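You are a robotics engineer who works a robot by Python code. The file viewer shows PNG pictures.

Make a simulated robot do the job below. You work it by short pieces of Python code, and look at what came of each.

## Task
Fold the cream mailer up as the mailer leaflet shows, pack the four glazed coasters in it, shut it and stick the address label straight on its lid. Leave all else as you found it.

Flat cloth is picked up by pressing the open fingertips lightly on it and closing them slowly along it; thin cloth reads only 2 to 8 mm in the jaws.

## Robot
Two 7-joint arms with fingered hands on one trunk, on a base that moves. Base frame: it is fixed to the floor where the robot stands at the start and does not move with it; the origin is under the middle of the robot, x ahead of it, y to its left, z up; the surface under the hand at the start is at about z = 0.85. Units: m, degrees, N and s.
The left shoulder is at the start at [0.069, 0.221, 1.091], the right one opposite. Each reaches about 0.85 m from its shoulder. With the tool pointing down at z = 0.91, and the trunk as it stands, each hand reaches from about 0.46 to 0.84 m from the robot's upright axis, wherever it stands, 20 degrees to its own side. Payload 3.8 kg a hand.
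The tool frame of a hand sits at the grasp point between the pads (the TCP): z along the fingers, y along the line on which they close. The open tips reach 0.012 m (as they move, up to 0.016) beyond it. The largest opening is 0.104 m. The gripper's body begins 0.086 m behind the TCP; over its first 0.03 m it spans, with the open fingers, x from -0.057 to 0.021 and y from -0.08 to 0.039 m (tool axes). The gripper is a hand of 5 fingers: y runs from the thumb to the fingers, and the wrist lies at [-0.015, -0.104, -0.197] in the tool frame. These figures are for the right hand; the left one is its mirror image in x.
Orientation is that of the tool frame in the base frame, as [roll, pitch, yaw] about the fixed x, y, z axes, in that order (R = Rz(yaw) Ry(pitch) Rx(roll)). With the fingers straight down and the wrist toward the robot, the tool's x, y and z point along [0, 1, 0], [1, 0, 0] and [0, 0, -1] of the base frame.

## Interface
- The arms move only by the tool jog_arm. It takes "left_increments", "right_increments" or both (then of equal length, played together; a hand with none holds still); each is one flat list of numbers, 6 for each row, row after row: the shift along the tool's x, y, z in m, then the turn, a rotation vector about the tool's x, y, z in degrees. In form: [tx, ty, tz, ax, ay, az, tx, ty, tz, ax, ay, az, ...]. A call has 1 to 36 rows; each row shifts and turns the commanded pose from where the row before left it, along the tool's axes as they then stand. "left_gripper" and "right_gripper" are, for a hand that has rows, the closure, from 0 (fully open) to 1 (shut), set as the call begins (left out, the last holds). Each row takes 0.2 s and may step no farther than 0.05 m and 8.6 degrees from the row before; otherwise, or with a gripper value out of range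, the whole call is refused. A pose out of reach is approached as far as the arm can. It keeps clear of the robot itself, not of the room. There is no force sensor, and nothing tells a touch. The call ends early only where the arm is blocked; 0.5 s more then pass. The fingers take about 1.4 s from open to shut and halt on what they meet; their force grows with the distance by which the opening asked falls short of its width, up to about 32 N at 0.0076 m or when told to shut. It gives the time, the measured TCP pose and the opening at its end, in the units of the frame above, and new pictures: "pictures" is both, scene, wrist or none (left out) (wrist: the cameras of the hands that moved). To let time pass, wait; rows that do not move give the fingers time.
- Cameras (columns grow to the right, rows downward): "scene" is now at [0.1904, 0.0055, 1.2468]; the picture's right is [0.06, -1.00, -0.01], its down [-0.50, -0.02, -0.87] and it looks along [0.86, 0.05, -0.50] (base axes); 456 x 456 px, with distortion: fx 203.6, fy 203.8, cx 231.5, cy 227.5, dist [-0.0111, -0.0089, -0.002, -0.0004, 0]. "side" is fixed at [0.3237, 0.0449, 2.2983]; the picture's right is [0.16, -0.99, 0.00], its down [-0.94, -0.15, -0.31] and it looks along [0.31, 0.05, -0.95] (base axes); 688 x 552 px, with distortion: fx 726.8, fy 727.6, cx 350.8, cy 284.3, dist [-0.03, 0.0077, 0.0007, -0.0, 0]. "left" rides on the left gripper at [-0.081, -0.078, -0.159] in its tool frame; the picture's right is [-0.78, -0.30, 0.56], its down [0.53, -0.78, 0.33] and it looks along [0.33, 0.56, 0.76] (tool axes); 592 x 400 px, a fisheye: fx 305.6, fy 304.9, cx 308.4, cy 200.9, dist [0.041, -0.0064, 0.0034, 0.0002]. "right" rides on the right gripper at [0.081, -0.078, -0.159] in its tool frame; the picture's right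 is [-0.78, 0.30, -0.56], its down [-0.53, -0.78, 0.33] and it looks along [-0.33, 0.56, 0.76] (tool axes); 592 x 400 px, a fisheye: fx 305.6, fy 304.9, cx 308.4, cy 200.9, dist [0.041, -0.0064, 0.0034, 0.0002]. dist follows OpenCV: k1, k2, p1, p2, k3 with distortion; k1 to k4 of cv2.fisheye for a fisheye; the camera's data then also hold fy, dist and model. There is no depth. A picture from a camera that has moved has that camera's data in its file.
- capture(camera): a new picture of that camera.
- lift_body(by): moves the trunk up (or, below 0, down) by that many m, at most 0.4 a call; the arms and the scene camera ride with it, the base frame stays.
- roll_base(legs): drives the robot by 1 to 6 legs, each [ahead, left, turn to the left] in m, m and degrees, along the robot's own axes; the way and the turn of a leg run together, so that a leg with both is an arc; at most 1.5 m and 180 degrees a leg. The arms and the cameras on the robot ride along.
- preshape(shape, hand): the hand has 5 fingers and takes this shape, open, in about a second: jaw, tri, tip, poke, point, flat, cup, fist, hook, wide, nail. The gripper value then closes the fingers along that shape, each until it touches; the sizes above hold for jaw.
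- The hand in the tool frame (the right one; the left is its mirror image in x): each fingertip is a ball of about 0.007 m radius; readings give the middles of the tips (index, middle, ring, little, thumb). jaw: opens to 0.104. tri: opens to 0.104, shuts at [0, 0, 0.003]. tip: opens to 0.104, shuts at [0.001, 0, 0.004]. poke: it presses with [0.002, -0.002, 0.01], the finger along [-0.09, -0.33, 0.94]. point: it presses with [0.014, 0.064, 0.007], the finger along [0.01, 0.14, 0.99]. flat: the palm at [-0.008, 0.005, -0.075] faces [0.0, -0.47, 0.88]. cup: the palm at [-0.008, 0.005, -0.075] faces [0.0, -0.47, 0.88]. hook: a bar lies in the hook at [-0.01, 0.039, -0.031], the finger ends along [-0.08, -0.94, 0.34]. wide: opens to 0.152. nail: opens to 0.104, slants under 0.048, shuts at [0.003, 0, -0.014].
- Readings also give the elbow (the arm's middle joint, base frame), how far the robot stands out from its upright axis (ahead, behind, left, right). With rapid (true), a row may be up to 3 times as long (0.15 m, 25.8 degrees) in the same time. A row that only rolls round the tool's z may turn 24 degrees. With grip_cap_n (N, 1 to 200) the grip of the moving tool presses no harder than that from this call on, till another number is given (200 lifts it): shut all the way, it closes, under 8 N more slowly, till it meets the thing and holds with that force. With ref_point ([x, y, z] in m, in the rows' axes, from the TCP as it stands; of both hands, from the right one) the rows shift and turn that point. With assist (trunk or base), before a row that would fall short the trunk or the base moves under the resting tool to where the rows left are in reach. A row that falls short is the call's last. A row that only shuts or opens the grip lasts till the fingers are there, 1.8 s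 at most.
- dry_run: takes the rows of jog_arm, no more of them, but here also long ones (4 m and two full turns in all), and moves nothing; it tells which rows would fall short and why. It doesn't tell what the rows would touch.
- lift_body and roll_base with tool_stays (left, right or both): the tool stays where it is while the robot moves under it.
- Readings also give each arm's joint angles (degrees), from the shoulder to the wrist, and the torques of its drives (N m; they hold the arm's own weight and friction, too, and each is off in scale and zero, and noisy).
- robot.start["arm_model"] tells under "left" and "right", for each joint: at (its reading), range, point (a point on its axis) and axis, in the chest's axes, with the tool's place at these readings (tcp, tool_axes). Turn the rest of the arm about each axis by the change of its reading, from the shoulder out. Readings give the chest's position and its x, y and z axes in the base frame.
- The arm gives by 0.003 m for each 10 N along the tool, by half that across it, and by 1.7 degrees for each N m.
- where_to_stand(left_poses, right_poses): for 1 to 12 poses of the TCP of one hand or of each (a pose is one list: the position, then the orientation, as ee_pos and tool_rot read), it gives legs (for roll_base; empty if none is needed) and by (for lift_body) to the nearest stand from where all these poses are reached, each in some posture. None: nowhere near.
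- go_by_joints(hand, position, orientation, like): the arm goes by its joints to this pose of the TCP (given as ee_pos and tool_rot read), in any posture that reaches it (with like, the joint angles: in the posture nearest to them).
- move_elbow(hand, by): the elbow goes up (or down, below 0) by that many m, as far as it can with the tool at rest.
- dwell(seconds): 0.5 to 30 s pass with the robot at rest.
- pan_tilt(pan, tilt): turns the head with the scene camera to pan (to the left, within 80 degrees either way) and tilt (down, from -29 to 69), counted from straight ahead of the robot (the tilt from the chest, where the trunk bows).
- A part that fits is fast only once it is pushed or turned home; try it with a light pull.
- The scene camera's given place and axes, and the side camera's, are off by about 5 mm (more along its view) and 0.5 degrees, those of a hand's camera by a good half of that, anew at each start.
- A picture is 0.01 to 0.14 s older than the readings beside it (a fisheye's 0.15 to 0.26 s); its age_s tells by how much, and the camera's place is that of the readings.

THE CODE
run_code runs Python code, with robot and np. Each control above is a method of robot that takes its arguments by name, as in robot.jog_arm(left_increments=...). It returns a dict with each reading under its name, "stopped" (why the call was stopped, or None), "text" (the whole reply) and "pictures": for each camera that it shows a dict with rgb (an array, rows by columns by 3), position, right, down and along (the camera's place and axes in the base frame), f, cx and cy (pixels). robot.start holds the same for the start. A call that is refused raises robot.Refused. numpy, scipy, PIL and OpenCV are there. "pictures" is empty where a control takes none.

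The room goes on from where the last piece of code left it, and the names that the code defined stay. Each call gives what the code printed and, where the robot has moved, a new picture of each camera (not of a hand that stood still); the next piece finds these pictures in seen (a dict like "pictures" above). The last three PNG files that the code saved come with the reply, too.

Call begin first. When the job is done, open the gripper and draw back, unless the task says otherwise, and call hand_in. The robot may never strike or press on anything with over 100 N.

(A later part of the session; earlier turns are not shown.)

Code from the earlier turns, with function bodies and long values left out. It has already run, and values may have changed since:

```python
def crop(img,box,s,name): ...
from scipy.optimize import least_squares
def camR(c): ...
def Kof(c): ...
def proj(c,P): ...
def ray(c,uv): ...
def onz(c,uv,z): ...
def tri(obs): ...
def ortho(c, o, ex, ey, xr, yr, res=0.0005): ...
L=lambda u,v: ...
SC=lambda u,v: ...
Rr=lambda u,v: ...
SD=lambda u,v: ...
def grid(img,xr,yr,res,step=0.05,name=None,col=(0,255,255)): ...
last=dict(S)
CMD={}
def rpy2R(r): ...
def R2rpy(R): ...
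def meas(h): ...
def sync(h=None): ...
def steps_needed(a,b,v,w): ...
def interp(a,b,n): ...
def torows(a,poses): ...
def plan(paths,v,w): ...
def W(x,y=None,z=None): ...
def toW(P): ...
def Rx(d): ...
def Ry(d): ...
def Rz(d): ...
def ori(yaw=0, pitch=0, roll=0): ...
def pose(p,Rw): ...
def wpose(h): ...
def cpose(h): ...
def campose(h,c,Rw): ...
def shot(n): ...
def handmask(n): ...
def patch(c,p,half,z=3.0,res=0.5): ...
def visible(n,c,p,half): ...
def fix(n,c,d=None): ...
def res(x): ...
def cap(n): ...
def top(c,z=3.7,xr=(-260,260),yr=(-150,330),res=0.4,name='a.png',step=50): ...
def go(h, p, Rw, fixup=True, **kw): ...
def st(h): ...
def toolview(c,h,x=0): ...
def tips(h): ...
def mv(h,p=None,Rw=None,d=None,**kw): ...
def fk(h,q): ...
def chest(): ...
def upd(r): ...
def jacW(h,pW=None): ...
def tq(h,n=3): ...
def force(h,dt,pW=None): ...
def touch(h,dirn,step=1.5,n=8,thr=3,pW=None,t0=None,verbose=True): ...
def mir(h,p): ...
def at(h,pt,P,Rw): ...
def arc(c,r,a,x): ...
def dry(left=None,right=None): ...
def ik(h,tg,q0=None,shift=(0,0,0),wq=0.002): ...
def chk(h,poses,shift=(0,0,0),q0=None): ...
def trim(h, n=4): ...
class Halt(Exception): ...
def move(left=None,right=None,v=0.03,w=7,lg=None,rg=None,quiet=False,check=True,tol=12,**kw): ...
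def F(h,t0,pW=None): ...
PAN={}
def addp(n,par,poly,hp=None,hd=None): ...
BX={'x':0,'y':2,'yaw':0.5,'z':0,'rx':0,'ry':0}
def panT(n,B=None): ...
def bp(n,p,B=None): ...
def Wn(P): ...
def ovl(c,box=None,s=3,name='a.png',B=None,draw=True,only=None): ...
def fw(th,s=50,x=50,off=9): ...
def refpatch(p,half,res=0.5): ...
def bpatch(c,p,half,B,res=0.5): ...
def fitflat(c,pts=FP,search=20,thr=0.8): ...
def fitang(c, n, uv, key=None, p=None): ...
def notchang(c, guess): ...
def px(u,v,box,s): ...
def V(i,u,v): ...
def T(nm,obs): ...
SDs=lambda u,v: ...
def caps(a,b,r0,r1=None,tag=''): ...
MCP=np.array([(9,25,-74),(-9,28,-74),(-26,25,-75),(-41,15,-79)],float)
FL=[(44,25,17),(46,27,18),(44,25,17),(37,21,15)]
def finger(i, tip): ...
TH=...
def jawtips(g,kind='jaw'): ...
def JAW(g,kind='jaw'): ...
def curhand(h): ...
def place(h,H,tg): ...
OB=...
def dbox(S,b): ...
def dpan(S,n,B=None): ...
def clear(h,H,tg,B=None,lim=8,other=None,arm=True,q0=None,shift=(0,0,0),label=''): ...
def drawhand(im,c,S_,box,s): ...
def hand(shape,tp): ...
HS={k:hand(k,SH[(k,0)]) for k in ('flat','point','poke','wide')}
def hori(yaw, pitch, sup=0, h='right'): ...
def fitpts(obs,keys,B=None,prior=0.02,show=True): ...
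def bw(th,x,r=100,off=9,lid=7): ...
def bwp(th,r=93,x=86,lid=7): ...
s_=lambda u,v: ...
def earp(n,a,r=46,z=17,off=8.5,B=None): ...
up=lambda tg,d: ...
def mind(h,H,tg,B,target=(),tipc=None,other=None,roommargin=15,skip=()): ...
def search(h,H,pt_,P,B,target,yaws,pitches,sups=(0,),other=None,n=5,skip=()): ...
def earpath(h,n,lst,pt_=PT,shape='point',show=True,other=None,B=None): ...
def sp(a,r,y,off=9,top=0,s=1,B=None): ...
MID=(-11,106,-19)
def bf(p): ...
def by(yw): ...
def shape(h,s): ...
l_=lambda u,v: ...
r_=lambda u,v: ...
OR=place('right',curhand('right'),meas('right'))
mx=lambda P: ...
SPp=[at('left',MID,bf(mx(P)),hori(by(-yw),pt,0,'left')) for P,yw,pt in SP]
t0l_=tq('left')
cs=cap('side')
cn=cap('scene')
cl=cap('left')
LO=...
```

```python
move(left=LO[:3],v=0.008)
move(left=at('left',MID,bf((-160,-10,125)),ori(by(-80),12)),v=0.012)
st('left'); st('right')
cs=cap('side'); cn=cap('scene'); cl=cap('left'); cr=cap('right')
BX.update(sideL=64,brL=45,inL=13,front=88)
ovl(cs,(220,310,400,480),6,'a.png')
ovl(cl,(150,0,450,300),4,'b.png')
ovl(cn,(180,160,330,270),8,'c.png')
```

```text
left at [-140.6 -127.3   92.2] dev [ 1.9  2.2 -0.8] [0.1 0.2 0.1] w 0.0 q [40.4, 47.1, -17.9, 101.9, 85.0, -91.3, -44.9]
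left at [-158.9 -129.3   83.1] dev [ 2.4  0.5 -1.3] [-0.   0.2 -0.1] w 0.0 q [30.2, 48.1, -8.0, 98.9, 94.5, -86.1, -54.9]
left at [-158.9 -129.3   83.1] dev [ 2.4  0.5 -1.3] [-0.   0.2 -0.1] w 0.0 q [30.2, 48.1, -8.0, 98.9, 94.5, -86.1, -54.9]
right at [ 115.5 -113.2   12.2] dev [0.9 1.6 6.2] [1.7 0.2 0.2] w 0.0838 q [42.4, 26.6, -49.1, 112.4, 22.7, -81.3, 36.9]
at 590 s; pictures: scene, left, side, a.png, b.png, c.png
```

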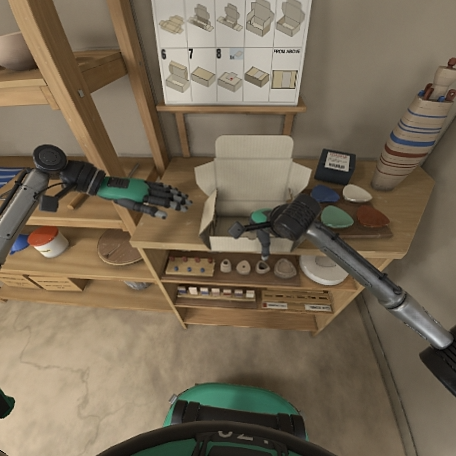

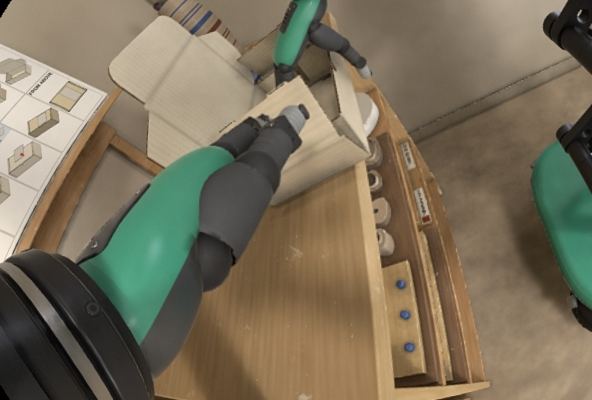

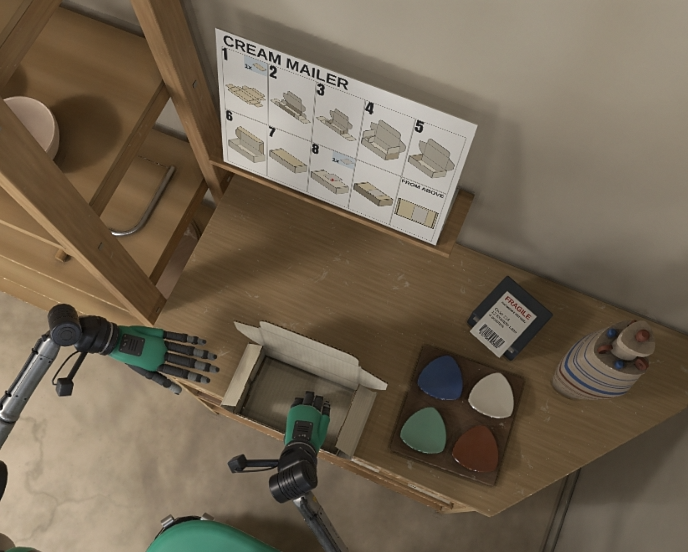

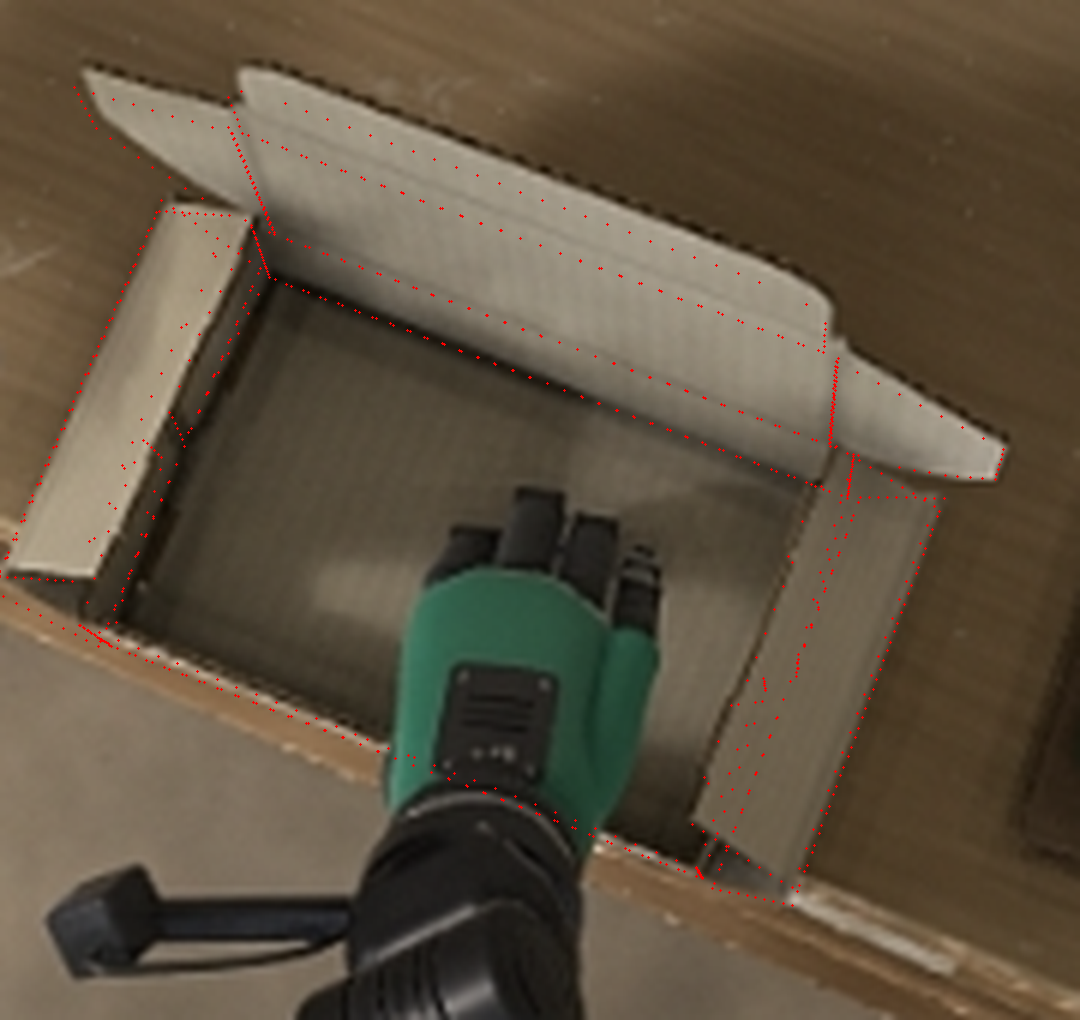

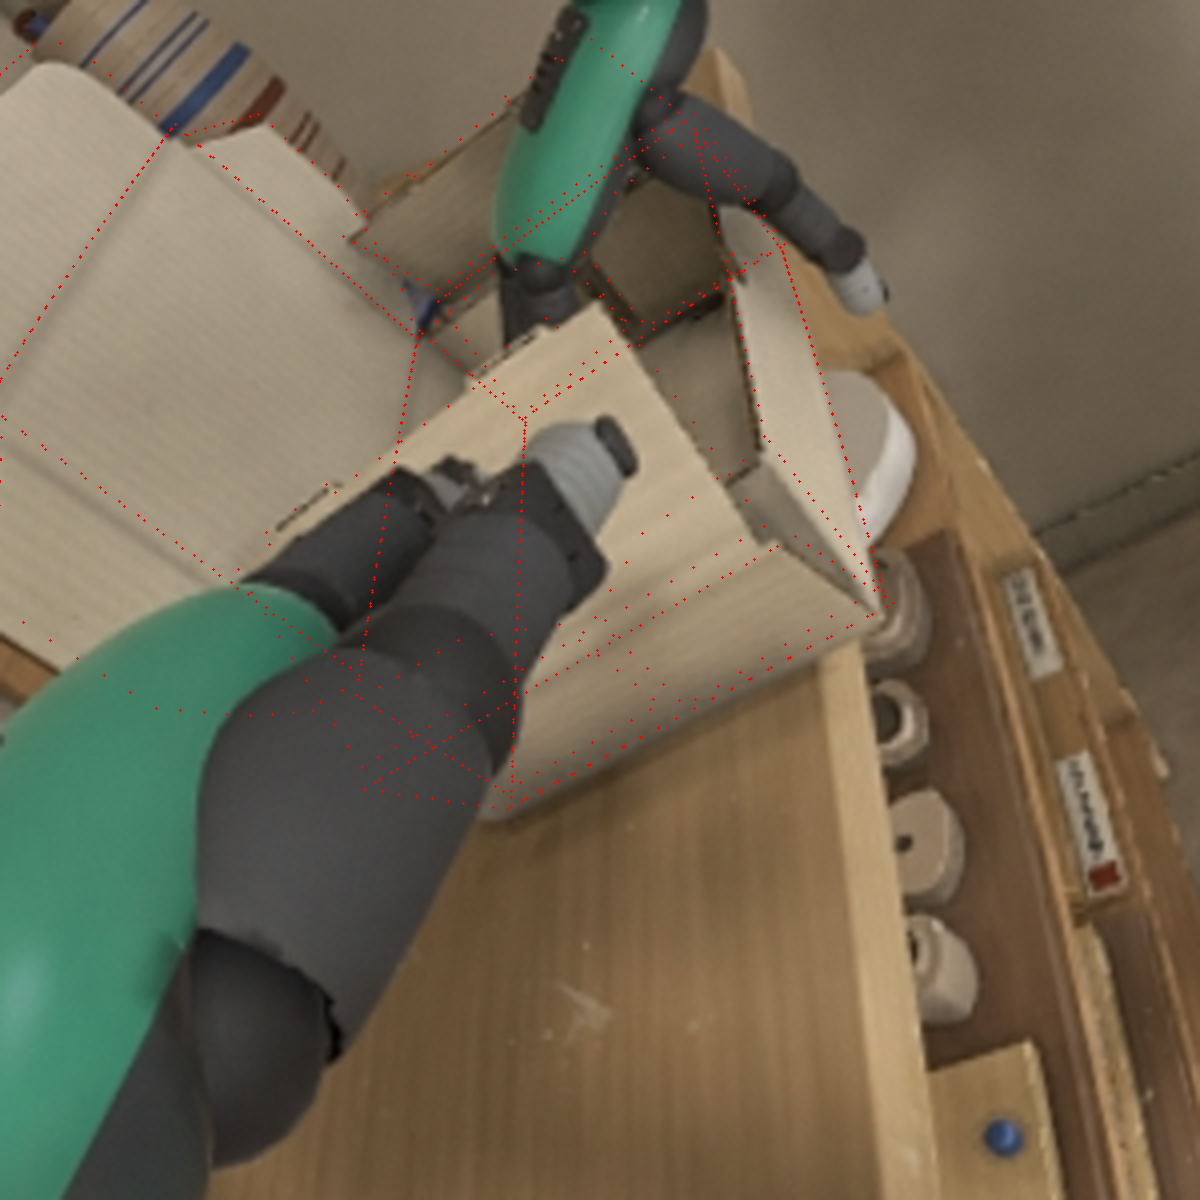

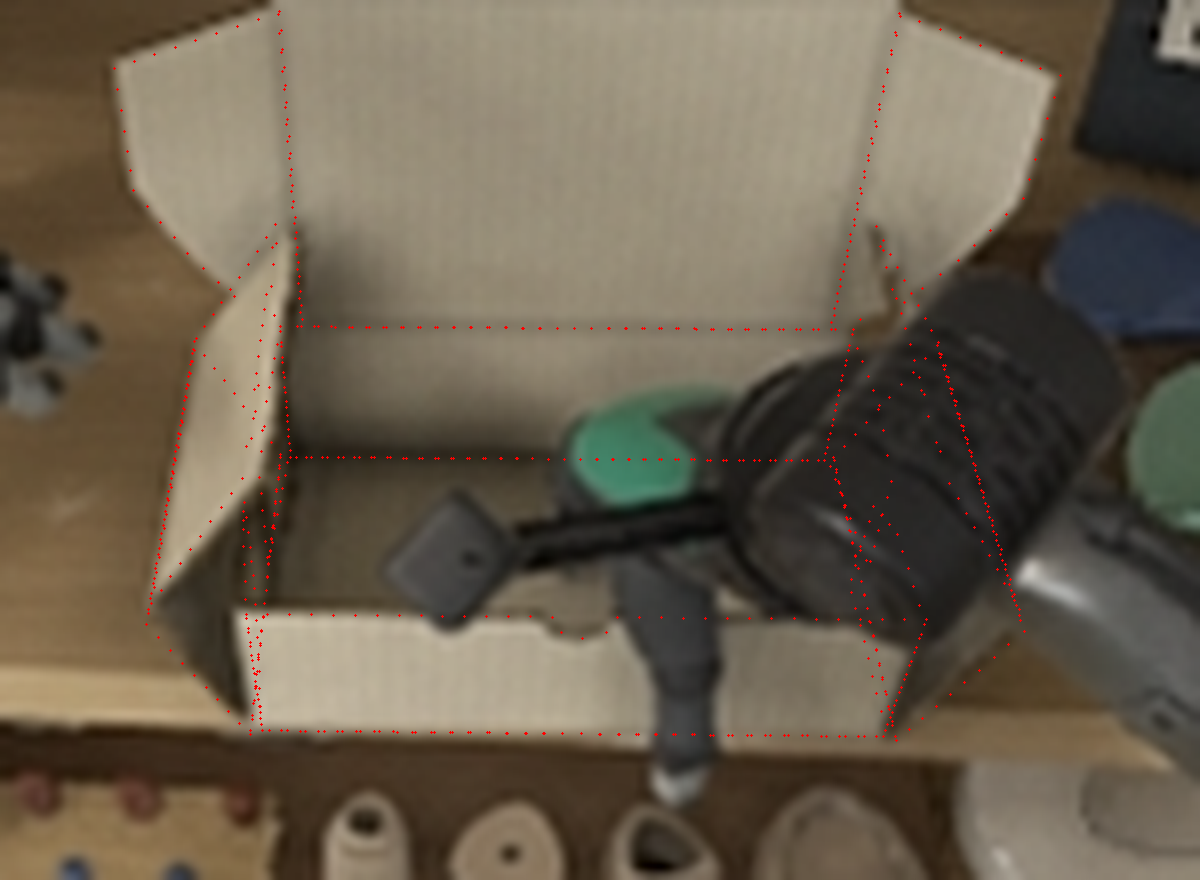

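```python
def fit2(obs,keys,B=None,prior=0.02,show=True):
    B=dict(BX if B is None else B); x0=np.array([B[k] for k in keys],float)
    def rs(x):
        Bn=dict(B); Bn.update(zip(keys,x)); r=[]
        for c,n,p,uv in obs:
            P=bp(n,np.array(list(p)+[0]*(3-len(p)),float),Bn)
            r+=list(np.ravel(proj(c,W(P)))-np.array(uv))
        return np.r_[r,prior*(x-x0)]
    s=least_squares(rs,x0,loss='soft_l1'); B.update(zip(keys,[float(v) for v in s.x]))
    if show: print({k:round(B[k],1) for k in keys}); print(np.round(s.fun[:2*len(obs)].reshape(-1,2),1).tolist())
    return B
bs=(220,310,400,480); bl=(150,0,450,300); bn=(180,160,330,270)
a=lambda u,v:px(u,v,bs,6); b=lambda u,v:px(u,v,bl,4); c=lambda u,v:px(u,v,bn,8)
print(bp('floor',np.array([0.,0,0])), a(0,0))
obs=[(cl,'floor',(-108.5,-68),b(880,612)),(cl,'inL',(-239.5,-61),b(597,300)),(cl,'sideL',(-172,-68),b(770,540)),(cl,'front',(-104.5,-129.5),b(762,455)),
(cs,'sideL',(-172,-68),a(5,572)),(cs,'inL',(-239.5,-61),a(97,578)),(cs,'inL',(-239.5,61),a(252,213)),(cs,'sideL',(-172,68),a(168,203)),(cs,'front',(-104.5,-129.5),a(88,617)),
(cs,'inR',(239.5,-61),a(692,818)),(cs,'sideR',(172,-68),a(797,890)),(cs,'sideR',(172,68),a(940,497)),
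(cn,'front',(-104.5,-129.5),c(235,610)),(cn,'floor',(-108.5,-68),c(250,722)),(cn,'floor',(108.5,-68),c(890,732)),(cn,'sideL',(-172,-68),c(152,603)),(cn,'inL',(-239.5,-61),c(258,480)),(cn,'inL',(-239.5,61),c(292,228))]
B=fit2(obs,['x','y','yaw','front','sideL','inL','sideR','inR'])
```

```text
[ 91.3622 -72.4072   3.    ] [219.5 309.5]
{'x': 89.9, 'y': -69.0, 'yaw': 4.0, 'front': 86.1, 'sideL': 66.3, 'inL': 16.0, 'sideR': 63.6, 'inR': 13.6}
[[0.3, 0.6], [-0.5, -0.0], [1.4, 0.2], [-0.9, -2.6], [-1.1, 1.0], [-0.2, -0.2], [0.4, 0.0], [0.5, -2.3], [-1.7, 0.0], [0.2, -0.6], [-0.8, 1.0], [1.1, -1.1], [0.8, -0.1], [-0.4, 0.3], [-0.0, 0.2], [-0.3, 1.1], [0.8, -0.8], [0.5, -0.7]]
at 590 s; pictures: none, as the robot has not moved
```

```python
BX.update(B)
print(bf((0,0,0)), jawtips(0), jawtips(0.5), jawtips(1))
def flapgeo(th,s=42,off=8):
    br=min(0.72*th,90); t=np.radians(th)
    h2=np.array([5.5*np.sin(np.radians(br)),66.5+5.5*np.cos(np.radians(br))])
    return h2+s*np.array([np.sin(t),np.cos(t)])+off*np.array([-np.cos(t),np.sin(t)]), br
def rollpose(h,fin,thu,yb=-11,yawrel=90):
    sg=-1 if h=='left' else 1
    d=fin-thu; dist=np.hypot(*d); phi=np.degrees(np.arctan2(d[1],d[0]))
    g=float(np.clip((119-dist)/104,0,1))
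    tp=np.array(jawtips(g)); th_=tp[4]
    P=bf((sg*(108.5-thu[0]),yb,0)); P[2]=thu[1]
    return at(h,th_,P,ori(by(sg*yawrel),phi)),g,phi
def thz(th): return np.interp(th,[60,90,120,150,180],[45,47,45,36,27])
RP=[]
for th in [61,75,90,105,120,135,150,165,180]:
    fin,br=flapgeo(th); tg,g,phi=rollpose('left',fin,np.array([-8.5,thz(th)]))
    RP.append((th,tg,g,phi,br))
    Bt=dict(BX,sideL=90,brL=br,inL=th-br,earFL=90,earBL=90)
    print(th,round(g,2),round(phi),end=' ')
    clear('left',JAW(g),tg,Bt,other=OR)
pre=up(RP[0][1],(-50*np.cos(np.radians(4)),-50*np.sin(np.radians(4)),0))
clear('left',JAW(RP[0][2]),pre,BX,other=OR)
chk('left',[pre]+[r[1] for r in RP])
```

```text
[ 89.8786 -69.0436   0.    ] [[  6.  58.   3.]
 [-11.  60.   4.]
 [-28.  59.   0.]
 [-43.  57. -19.]
 [  0. -59.   2.]] [[  6.   32.5   3.5]
 [-11.   33.5   4. ]
 [-27.5  33.5   0. ]
 [-42.5  33.5 -15.5]
 [  0.  -33.5   2.5]] [[  6.   7.   4.]
 [-11.   7.   4.]
 [-27.   8.   0.]
 [-42.  10. -12.]
 [  0.  -8.   3.]]
61 0.48 49  l [-5, -87, 73] q[34, 21, -9, 77, 108, -83, -78] POST/wrist 6; earFL/t 4; sideL/t -0; inL/m -2
75 0.5 39  l [-2, -86, 69] q[36, 24, -13, 82, 102, -81, -72] POST/wrist 20; earFL/t 4; sideL/t 0; inL/m -2
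90 0.54 28  l [0, -86, 64] q[40, 26, -19, 85, 94, -81, -64] earFL/t 4; sideL/t -0; inL/i -2
105 0.57 18  l [1, -86, 58] q[44, 27, -24, 87, 87, -83, -58] earFL/t 4; sideL/t 0; brL/t 6; inL/i -2
120 0.62 8  l [1, -86, 51] q[48, 27, -29, 87, 79, -86, -53] earFL/t 4; sideL/t -0; brL/t 3; inL/i -2
135 0.67 2  l [-1, -86, 44] q[50, 26, -32, 87, 75, -88, -51] earFL/t 4; sideL/t -0; brL/t 2; inL/i -2; OTHER i/m 33
150 0.74 -3  l [-5, -87, 38] q[51, 26, -34, 87, 71, -90, -49] earFL/t 4; sideL/t -0; brL/t 2; inL/i -1; OTHER i/m 34
165 0.83 -6  l [-9, -87, 33] q[52, 25, -35, 86, 69, -91, -48] earFL/t 3; sideL/t -1; brL/t 3; inL/i -1
180 0.93 -6  l [-14, -87, 29] q[52, 26, -35, 86, 69, -91, -49] earFL/i 1; earBL/m 2; sideL/t -0; brL/t 6; inL/i -1
 l [-55, -90, 73] q[33, 24, -5, 75, 111, -88, -79] POST/wrist -21; RACK/wrist -13; inL/m 1
l [-55. -90.  73.] e 0.0 0.0 [ 33.  24.  -5.  75. 111. -88. -79.] elbow [-254. -418.   88.] wr [-274.  -90.  122.]
l [ -5. -87.  73.] e 0.0 0.0 [ 34.  21.  -8.  77. 107. -83. -78.] elbow [-234. -414.   82.] wr [-224.  -87.  122.]
l [ -2. -86.  69.] e 0.0 0.0 [ 36.  23. -13.  82. 101. -82. -71.] elbow [-245. -407.   91.] wr [-209.  -86.  155.]
l [  0. -86.  64.] e 0.0 0.0 [ 39.  25. -18.  85.  93. -82. -64.] elbow [-252. -395.  103.] wr [-186.  -84.  188.]
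l [  1. -86.  58.] e 0.0 0.0 [ 43.  26. -23.  87.  86. -84. -59.] elbow [-255. -383.  115.] wr [-161.  -83.  212.]
l [  1. -86.  51.] e 0.0 0.0 [ 48.  26. -28.  87.  79. -86. -53.] elbow [-252. -369.  128.] wr [-131.  -81.  232.]
l [ -1. -86.  44.] e 0.0 0.0 [ 50.  26. -32.  87.  75. -88. -51.] elbow [-250. -361.  134.] wr [-114.  -79.  237.]
l [ -5. -87.  38.] e 0.0 0.0 [ 51.  26. -34.  87.  72. -90. -49.] elbow [-247. -356.  139.] wr [-101.  -78.  240.]
l [ -9. -87.  33.] e 0.0 0.0 [ 53.  26. -36.  86.  70. -91. -48.] elbow [-246. -353.  142.] wr [-93. -78. 240.]
l [-14. -87.  29.] e 0.0 0.0 [ 52.  26. -36.  86.  70. -91. -49.] elbow [-249. -354.  141.] wr [-97. -78. 236.]
at 590 s; pictures: none, as the robot has not moved
```

```python
def thz(th): return np.interp(th,[60,90,120,150,180],[52,52,46,36,27])
def yr_(th): return np.interp(th,[60,75,120],[72,74,90])
def s_of(th): return np.interp(th,[60,100],[46,42])
def rp(h,th,thu=-8.5,off=8,yb=-17):
    fin,br=flapgeo(th,s_of(th),off); tg,g,phi=rollpose(h,fin,np.array([thu,thz(th)]),yb=yb,yawrel=yr_(th))
    return tg,g,phi,br
for th in [61,75,90,105,120,135,150,165,180]:
    tg,g,phi,br=rp('left',th)
    Bt=dict(BX,sideL=90,brL=br,inL=th-br,earFL=90,earBL=90)
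    print(th,round(g,2),round(phi),end=' ')
    clear('left',JAW(g),tg,Bt,other=OR)
tg0,g0,_,_=rp('left',61)
for d in [60,45,30]:
    pre=up(tg0,(-d,-d*0.25,8)); clear('left',JAW(g0),pre,BX,other=OR)
chk('left',[up(tg0,(-60,-15,8)),tg0])
```

```text
61 0.49 44  l [-5, -86, 78] q[22, 25, -7, 98, 97, -62, -64] earFL/t 4; sideL/t -0; brL/t 7; inL/i -1
75 0.52 34  l [-2, -85, 73] q[27, 29, -13, 99, 90, -65, -55] earFL/t 4; sideL/t 0; brL/t 6; inL/i -2
90 0.55 24  l [1, -87, 67] q[36, 30, -20, 96, 85, -73, -51] earFL/t 4; sideL/t 0; brL/t 5; inL/m -2
105 0.58 16  l [2, -90, 59] q[42, 29, -24, 92, 82, -80, -51] earFL/t 4; sideL/t -0; brL/t 4; inL/m -2
120 0.62 7  l [1, -92, 52] q[47, 27, -29, 89, 78, -86, -52] earFL/t 4; sideL/t -0; brL/t 2; inL/i -2; OTHER i/m 35
135 0.67 2  l [-1, -92, 44] q[49, 27, -32, 89, 75, -88, -50] earFL/t 4; sideL/t -0; brL/t 1; inL/i -2; OTHER i/m 32
150 0.74 -3  l [-4, -93, 38] q[50, 26, -34, 88, 72, -90, -48] earFL/t 4; sideL/t -0; brL/t 2; inL/i -1; OTHER i/m 34
165 0.83 -6  l [-9, -93, 33] q[51, 26, -35, 88, 69, -92, -48] earFL/t 3; sideL/t -1; brL/t 3; inL/i -1
180 0.93 -6  l [-14, -93, 29] q[51, 26, -35, 88, 69, -91, -48] earFL/i 1; earBL/r 2; sideL/t -0; brL/t 6; inL/i -1
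 l [-65, -101, 86] q[18, 29, 0, 99, 102, -68, -65] 
 l [-50, -97, 86] q[19, 28, -2, 99, 101, -67, -65] inL/i 2
 l [-35, -93, 86] q[20, 27, -4, 99, 100, -65, -64] sideL/t 5; brL/t 5; inL/i -7
l [ -65. -101.   86.] e 0.0 0.0 [ 18.  29.   0.  99. 102. -68. -65.] elbow [-278. -485.   70.] wr [-268. -166.  153.]
l [ -5. -86.  78.] e 0.0 0.0 [ 22.  24.  -7.  98.  96. -63. -63.] elbow [-252. -467.   63.] wr [-208. -151.  145.]
at 590 s; pictures: none, as the robot has not moved
```

```python
shape('left','jaw')
pre=up(tg0,(-62,-15,8))
move(left=up(pre,(-30,-15,5)),v=0.02,lg=g0,grip_cap_n=12)
move(left=pre,v=0.012)
trim('left'); print(tips('left'))
H=curhand('left'); clear('left',H,CMD['left'],BX,other=OR)
cs=cap('side'); cn=cap('scene'); cl=cap('left')
ovl(cl,(150,0,450,300),4,'b.png')
ovl(cn,(150,160,300,270),8,'c.png')
```

```text
left at [ -96.6 -115.5   88.9] dev [ 0.1  0.2 -1.7] [0.1 0.3 0.3] w 0.0511 q [14.7, 32.2, 4.7, 100.4, 106.1, -70.5, -66.4]
left at [-65.2 -99.9  82.7] dev [ 1.5  0.8 -2.9] [-0.1  0.4  0.2] w 0.0532 q [17.9, 29.8, 0.1, 99.1, 102.8, -67.8, -65.6]
left trim [ 1.3  0.  -1.3] [-0.   0.4  0.2]
[[ -38.6213  -96.2488  106.7483]
 [ -45.6856  -80.7628  106.7513]
 [ -53.4534  -67.4931  110.5071]
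 [ -65.0135  -54.9765  118.8016]
 [ -86.2209 -109.9915   59.049 ]]
 l [-67, -101, 86] q[18, 30, 0, 99, 103, -68, -66]
at 598 s; pictures: scene, left, side, b.png, c.png
```

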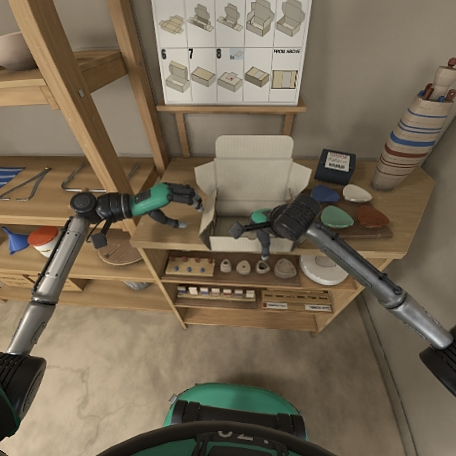

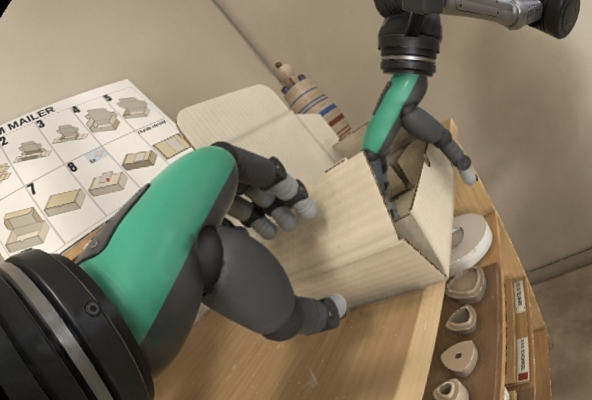

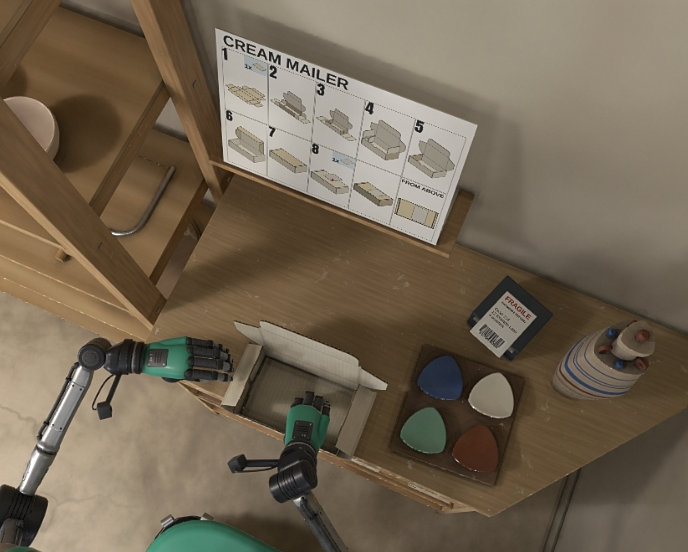

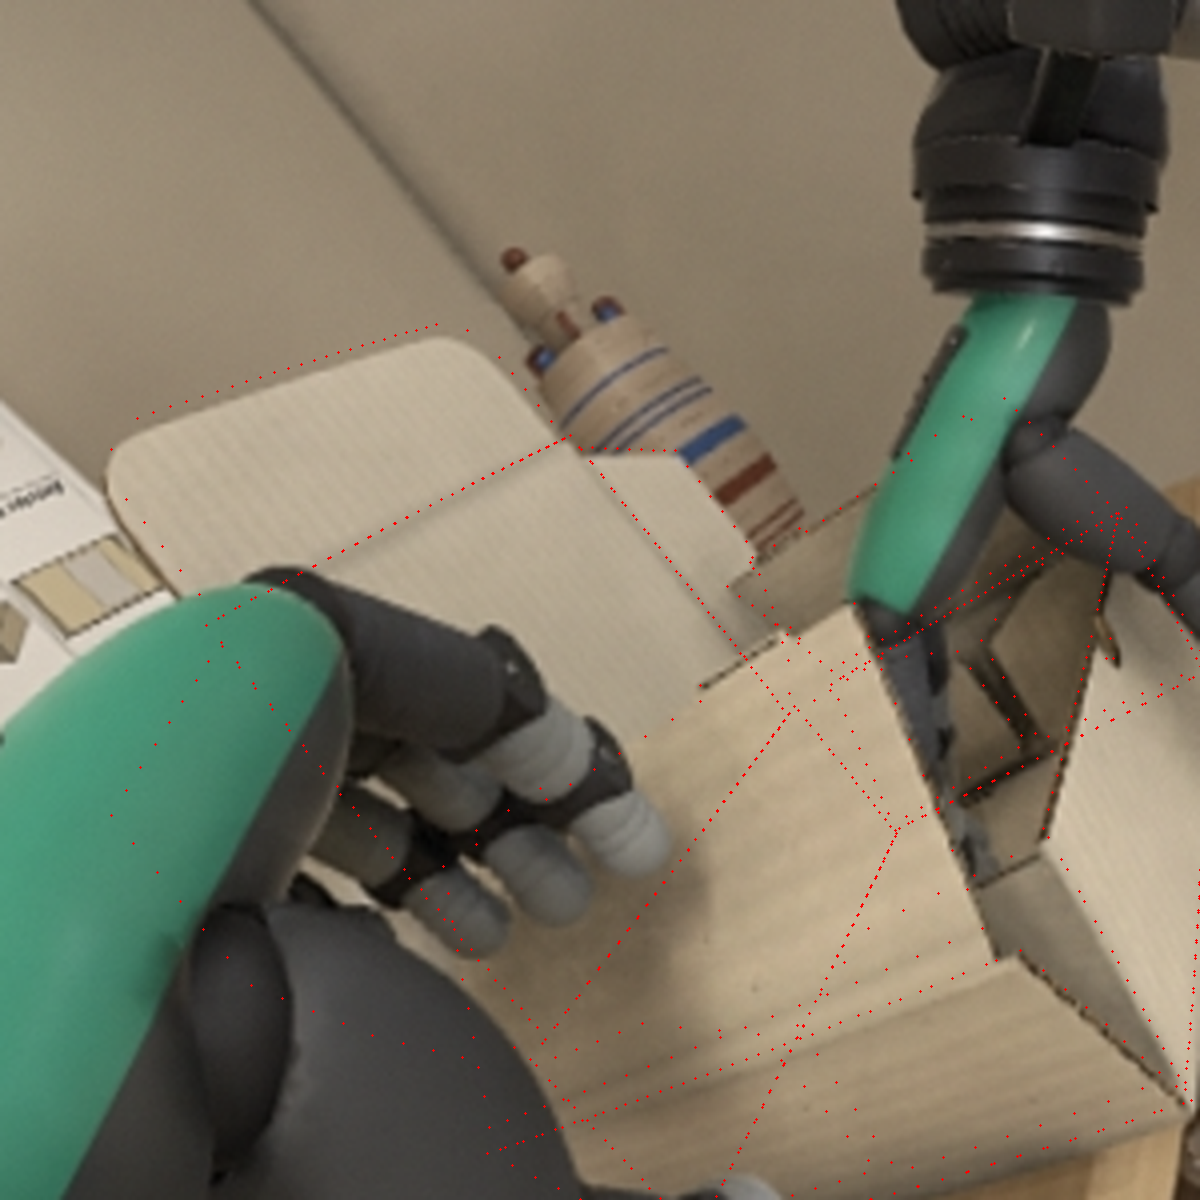

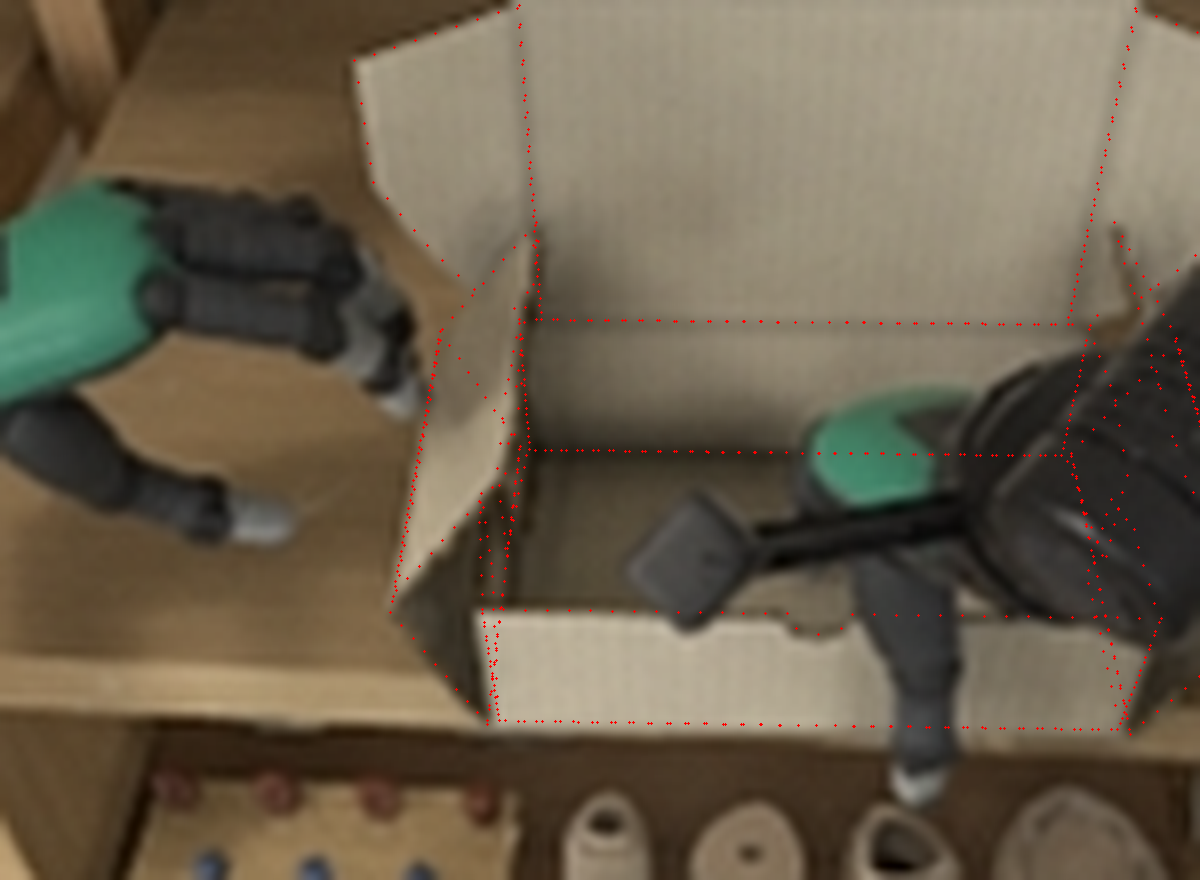

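```python
t0l_=tq('left')
move(left=[up(tg0,(-30,-7,4)),up(tg0,(-3,0,0))],v=0.005); print(F('left',t0l_))
gprev=g0
for th in [61,70,80,90]:
    tg,g,phi,br=rp('left',th)
    move(left=tg,v=0.004,w=4,lg=gprev); gprev=g
print(F('left',t0l_)); print(tips('left')); st('right')
BX.update(sideL=90,brL=br,inL=th-br,earFL=88,earBL=88)
cs=cap('side'); cn=cap('scene'); cl=cap('left')
ovl(cl,(200,50,500,350),4,'b.png')
ovl(cn,(150,160,300,270),8,'c.png')
```

```text
left at [ -8.  -85.5  77.5] dev [-0.3  0.2 -0.1] [ 0.1 -0.2 -0.2] w 0.0537 q [21.7, 24.9, -6.9, 97.8, 97.3, -63.3, -64.1]
[-3.1 -1.5  0.8]
left at [ -5.3 -86.6  77.3] dev [-0.6 -0.8 -0.3] [ 0.1 -0.2 -0.2] w 0.0537 q [21.7, 24.8, -7.1, 98.1, 97.0, -63.0, -63.8]
left at [ -4.  -85.6  74.9] dev [-1.3 -0.1  0.5] [ 0.3 -0.4 -0.3] w 0.0531 q [25.3, 27.1, -10.5, 98.2, 92.9, -64.7, -58.6]
left at [ -2.1 -84.4  71. ] dev [-1.4  1.5  0.3] [ 0.1 -0.5 -0.1] w 0.0516 q [30.1, 28.9, -14.8, 97.4, 88.9, -68.0, -54.2]
left at [ -0.9 -87.2  66.8] dev [-1.6  0.   0. ] [-0.2 -0.4 -0.2] w 0.0418 q [35.8, 29.8, -19.4, 95.3, 85.9, -73.1, -51.2]
[-2.1 -1.1  0.4]
[[ 25.982  -86.9361  74.1259]
 [ 23.7119 -69.239   74.6985]
 [ 14.5286 -54.5551  76.9856]
 [  7.4715 -40.5148  88.0154]
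 [-25.1803 -93.5421  51.6316]]
right at [ 115.4 -113.4   11.8] dev [0.7 1.4 5.8] [1.6 0.1 0.3] w 0.0836 q [42.4, 26.6, -49.1, 112.3, 22.7, -81.4, 36.9]
at 606 s; pictures: scene, left, side, b.png, c.png
```

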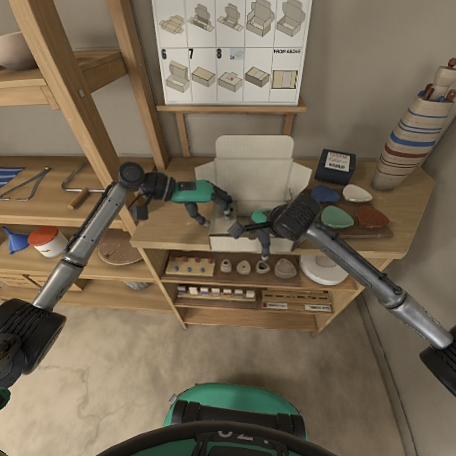

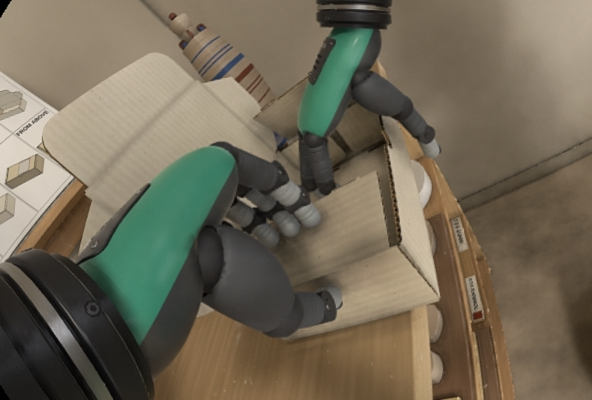

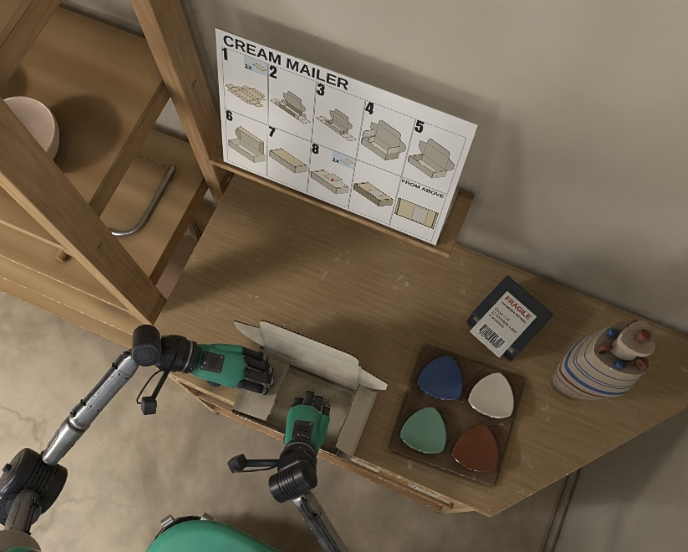

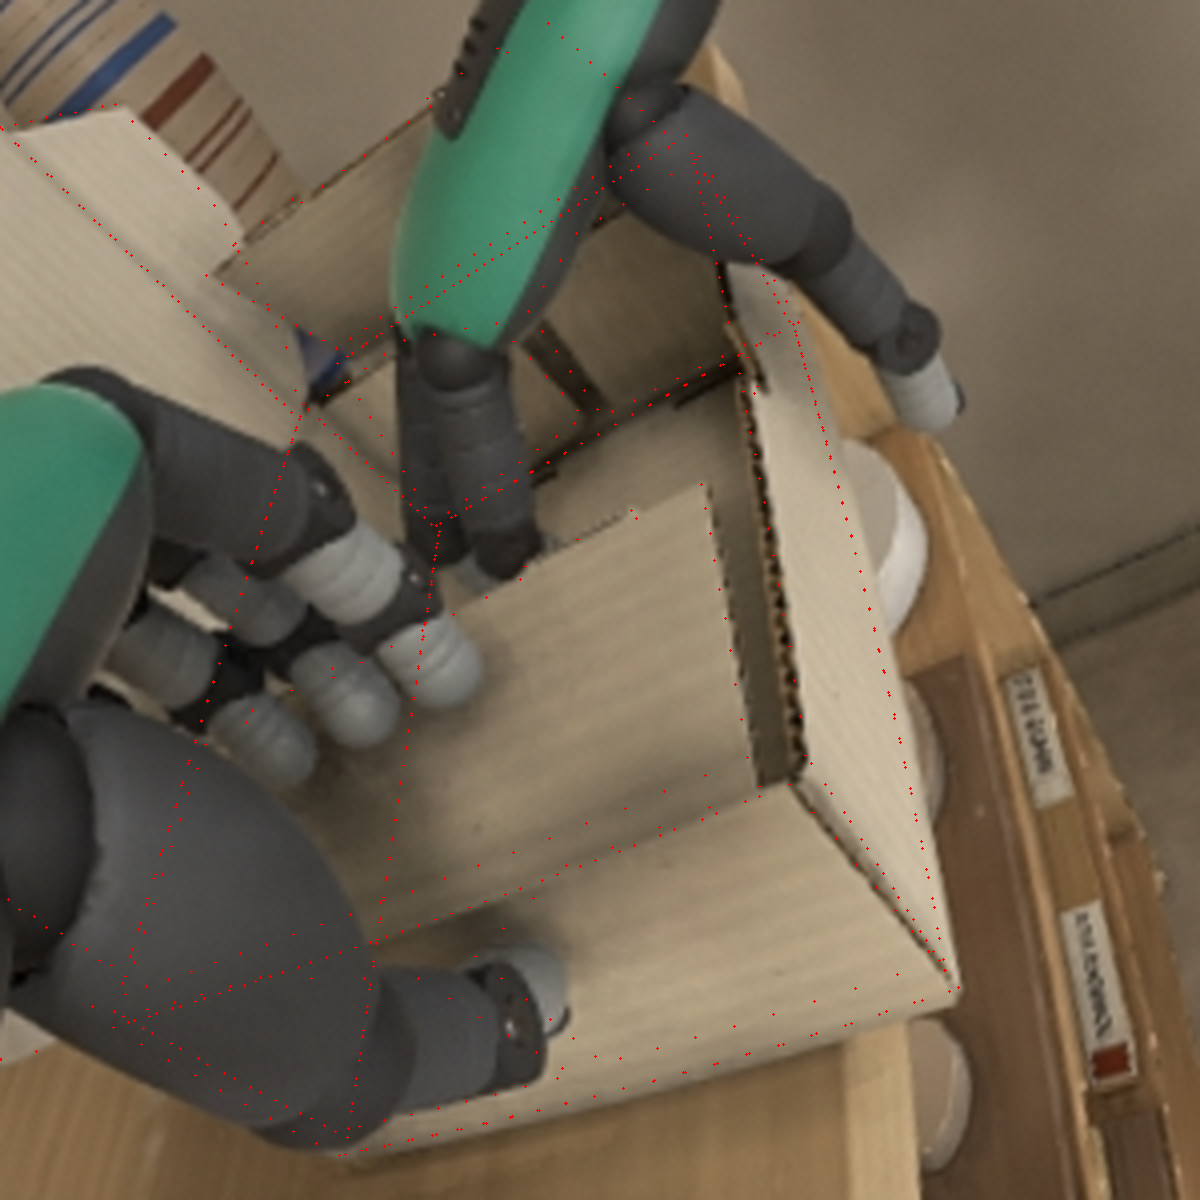

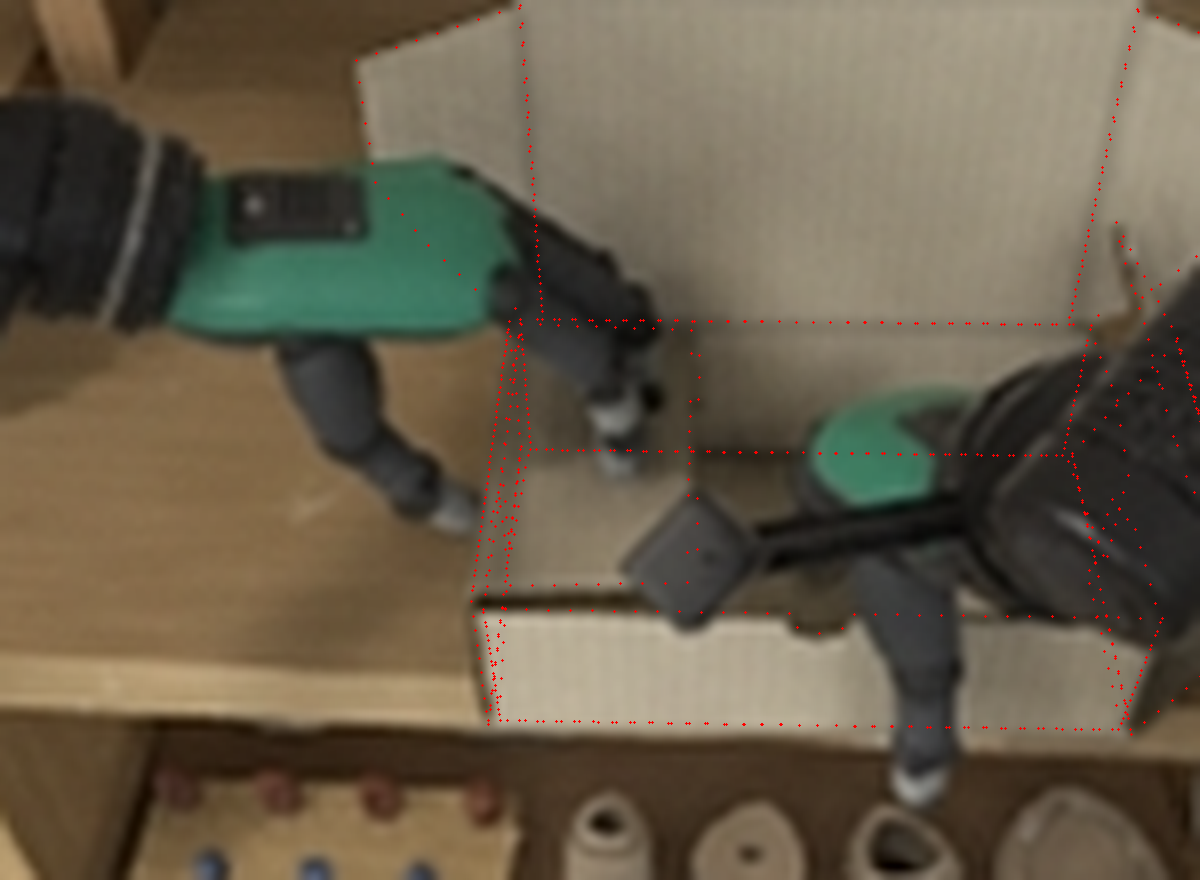

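```python
for th in [100,110,120,130,140]:
    tg,g,phi,br=rp('left',th)
    move(left=tg,v=0.004,w=4,lg=gprev); print(th,round(gprev,3),round(104*(1-gprev),1)); gprev=g
print(F('left',t0l_)); print(tips('left')); st('right')
BX.update(sideL=90,brL=br,inL=th-br,earFL=88,earBL=88)
cs=cap('side'); cn=cap('scene'); cl=cap('left')
ovl(cl,(200,50,500,350),4,'b.png')
ovl(cs,(220,310,400,480),6,'a.png')
```

```text
left at [  3.1 -89.7  63.4] dev [ 1.8 -0.9  1.5] [ 0.1 -0.5 -0.3] w 0.0458 q [40.0, 29.6, -23.0, 93.3, 84.3, -77.3, -51.3]
100 0.551 46.7
left at [  1.9 -91.   58.9] dev [ 0.2 -0.5  2. ] [ 0.1 -0.3 -0.5] w 0.0454 q [44.3, 29.0, -26.8, 91.1, 82.2, -81.5, -51.4]
110 0.572 44.5
left at [  1.3 -92.5  53. ] dev [ 0.  -0.2  1. ] [ 0.  -0.5 -0.3] w 0.0418 q [48.0, 28.2, -30.4, 89.3, 80.2, -85.4, -51.7]
120 0.591 42.5
left at [  0.1 -92.8  49.6] dev [ 0.2 -0.5  2.8] [ 0.2 -0.6 -0.4] w 0.0386 q [49.7, 27.9, -32.5, 88.9, 77.7, -86.7, -50.3]
130 0.617 39.8
left at [ -1.  -92.4  44.9] dev [1.  0.1 2.8] [-0.1 -0.5 -0.3] w 0.0344 q [50.9, 27.7, -34.3, 88.7, 75.6, -87.7, -49.0]
140 0.65 36.4
[ 0.7 -0.9  2. ]
[[ 22.056  -96.5582  40.9874]
 [ 23.4053 -80.0385  40.7881]
 [ 18.1749 -63.4306  45.5082]
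 [ 18.2913 -48.5736  56.4962]
 [-25.9374 -93.6187  41.2941]]
right at [ 115.5 -113.7   12.1] dev [0.9 1.  6.1] [1.6 0.1 0.3] w 0.0842 q [42.4, 26.6, -49.1, 112.3, 22.7, -81.4, 36.8]
at 610 s; pictures: scene, left, side, b.png, a.png
```

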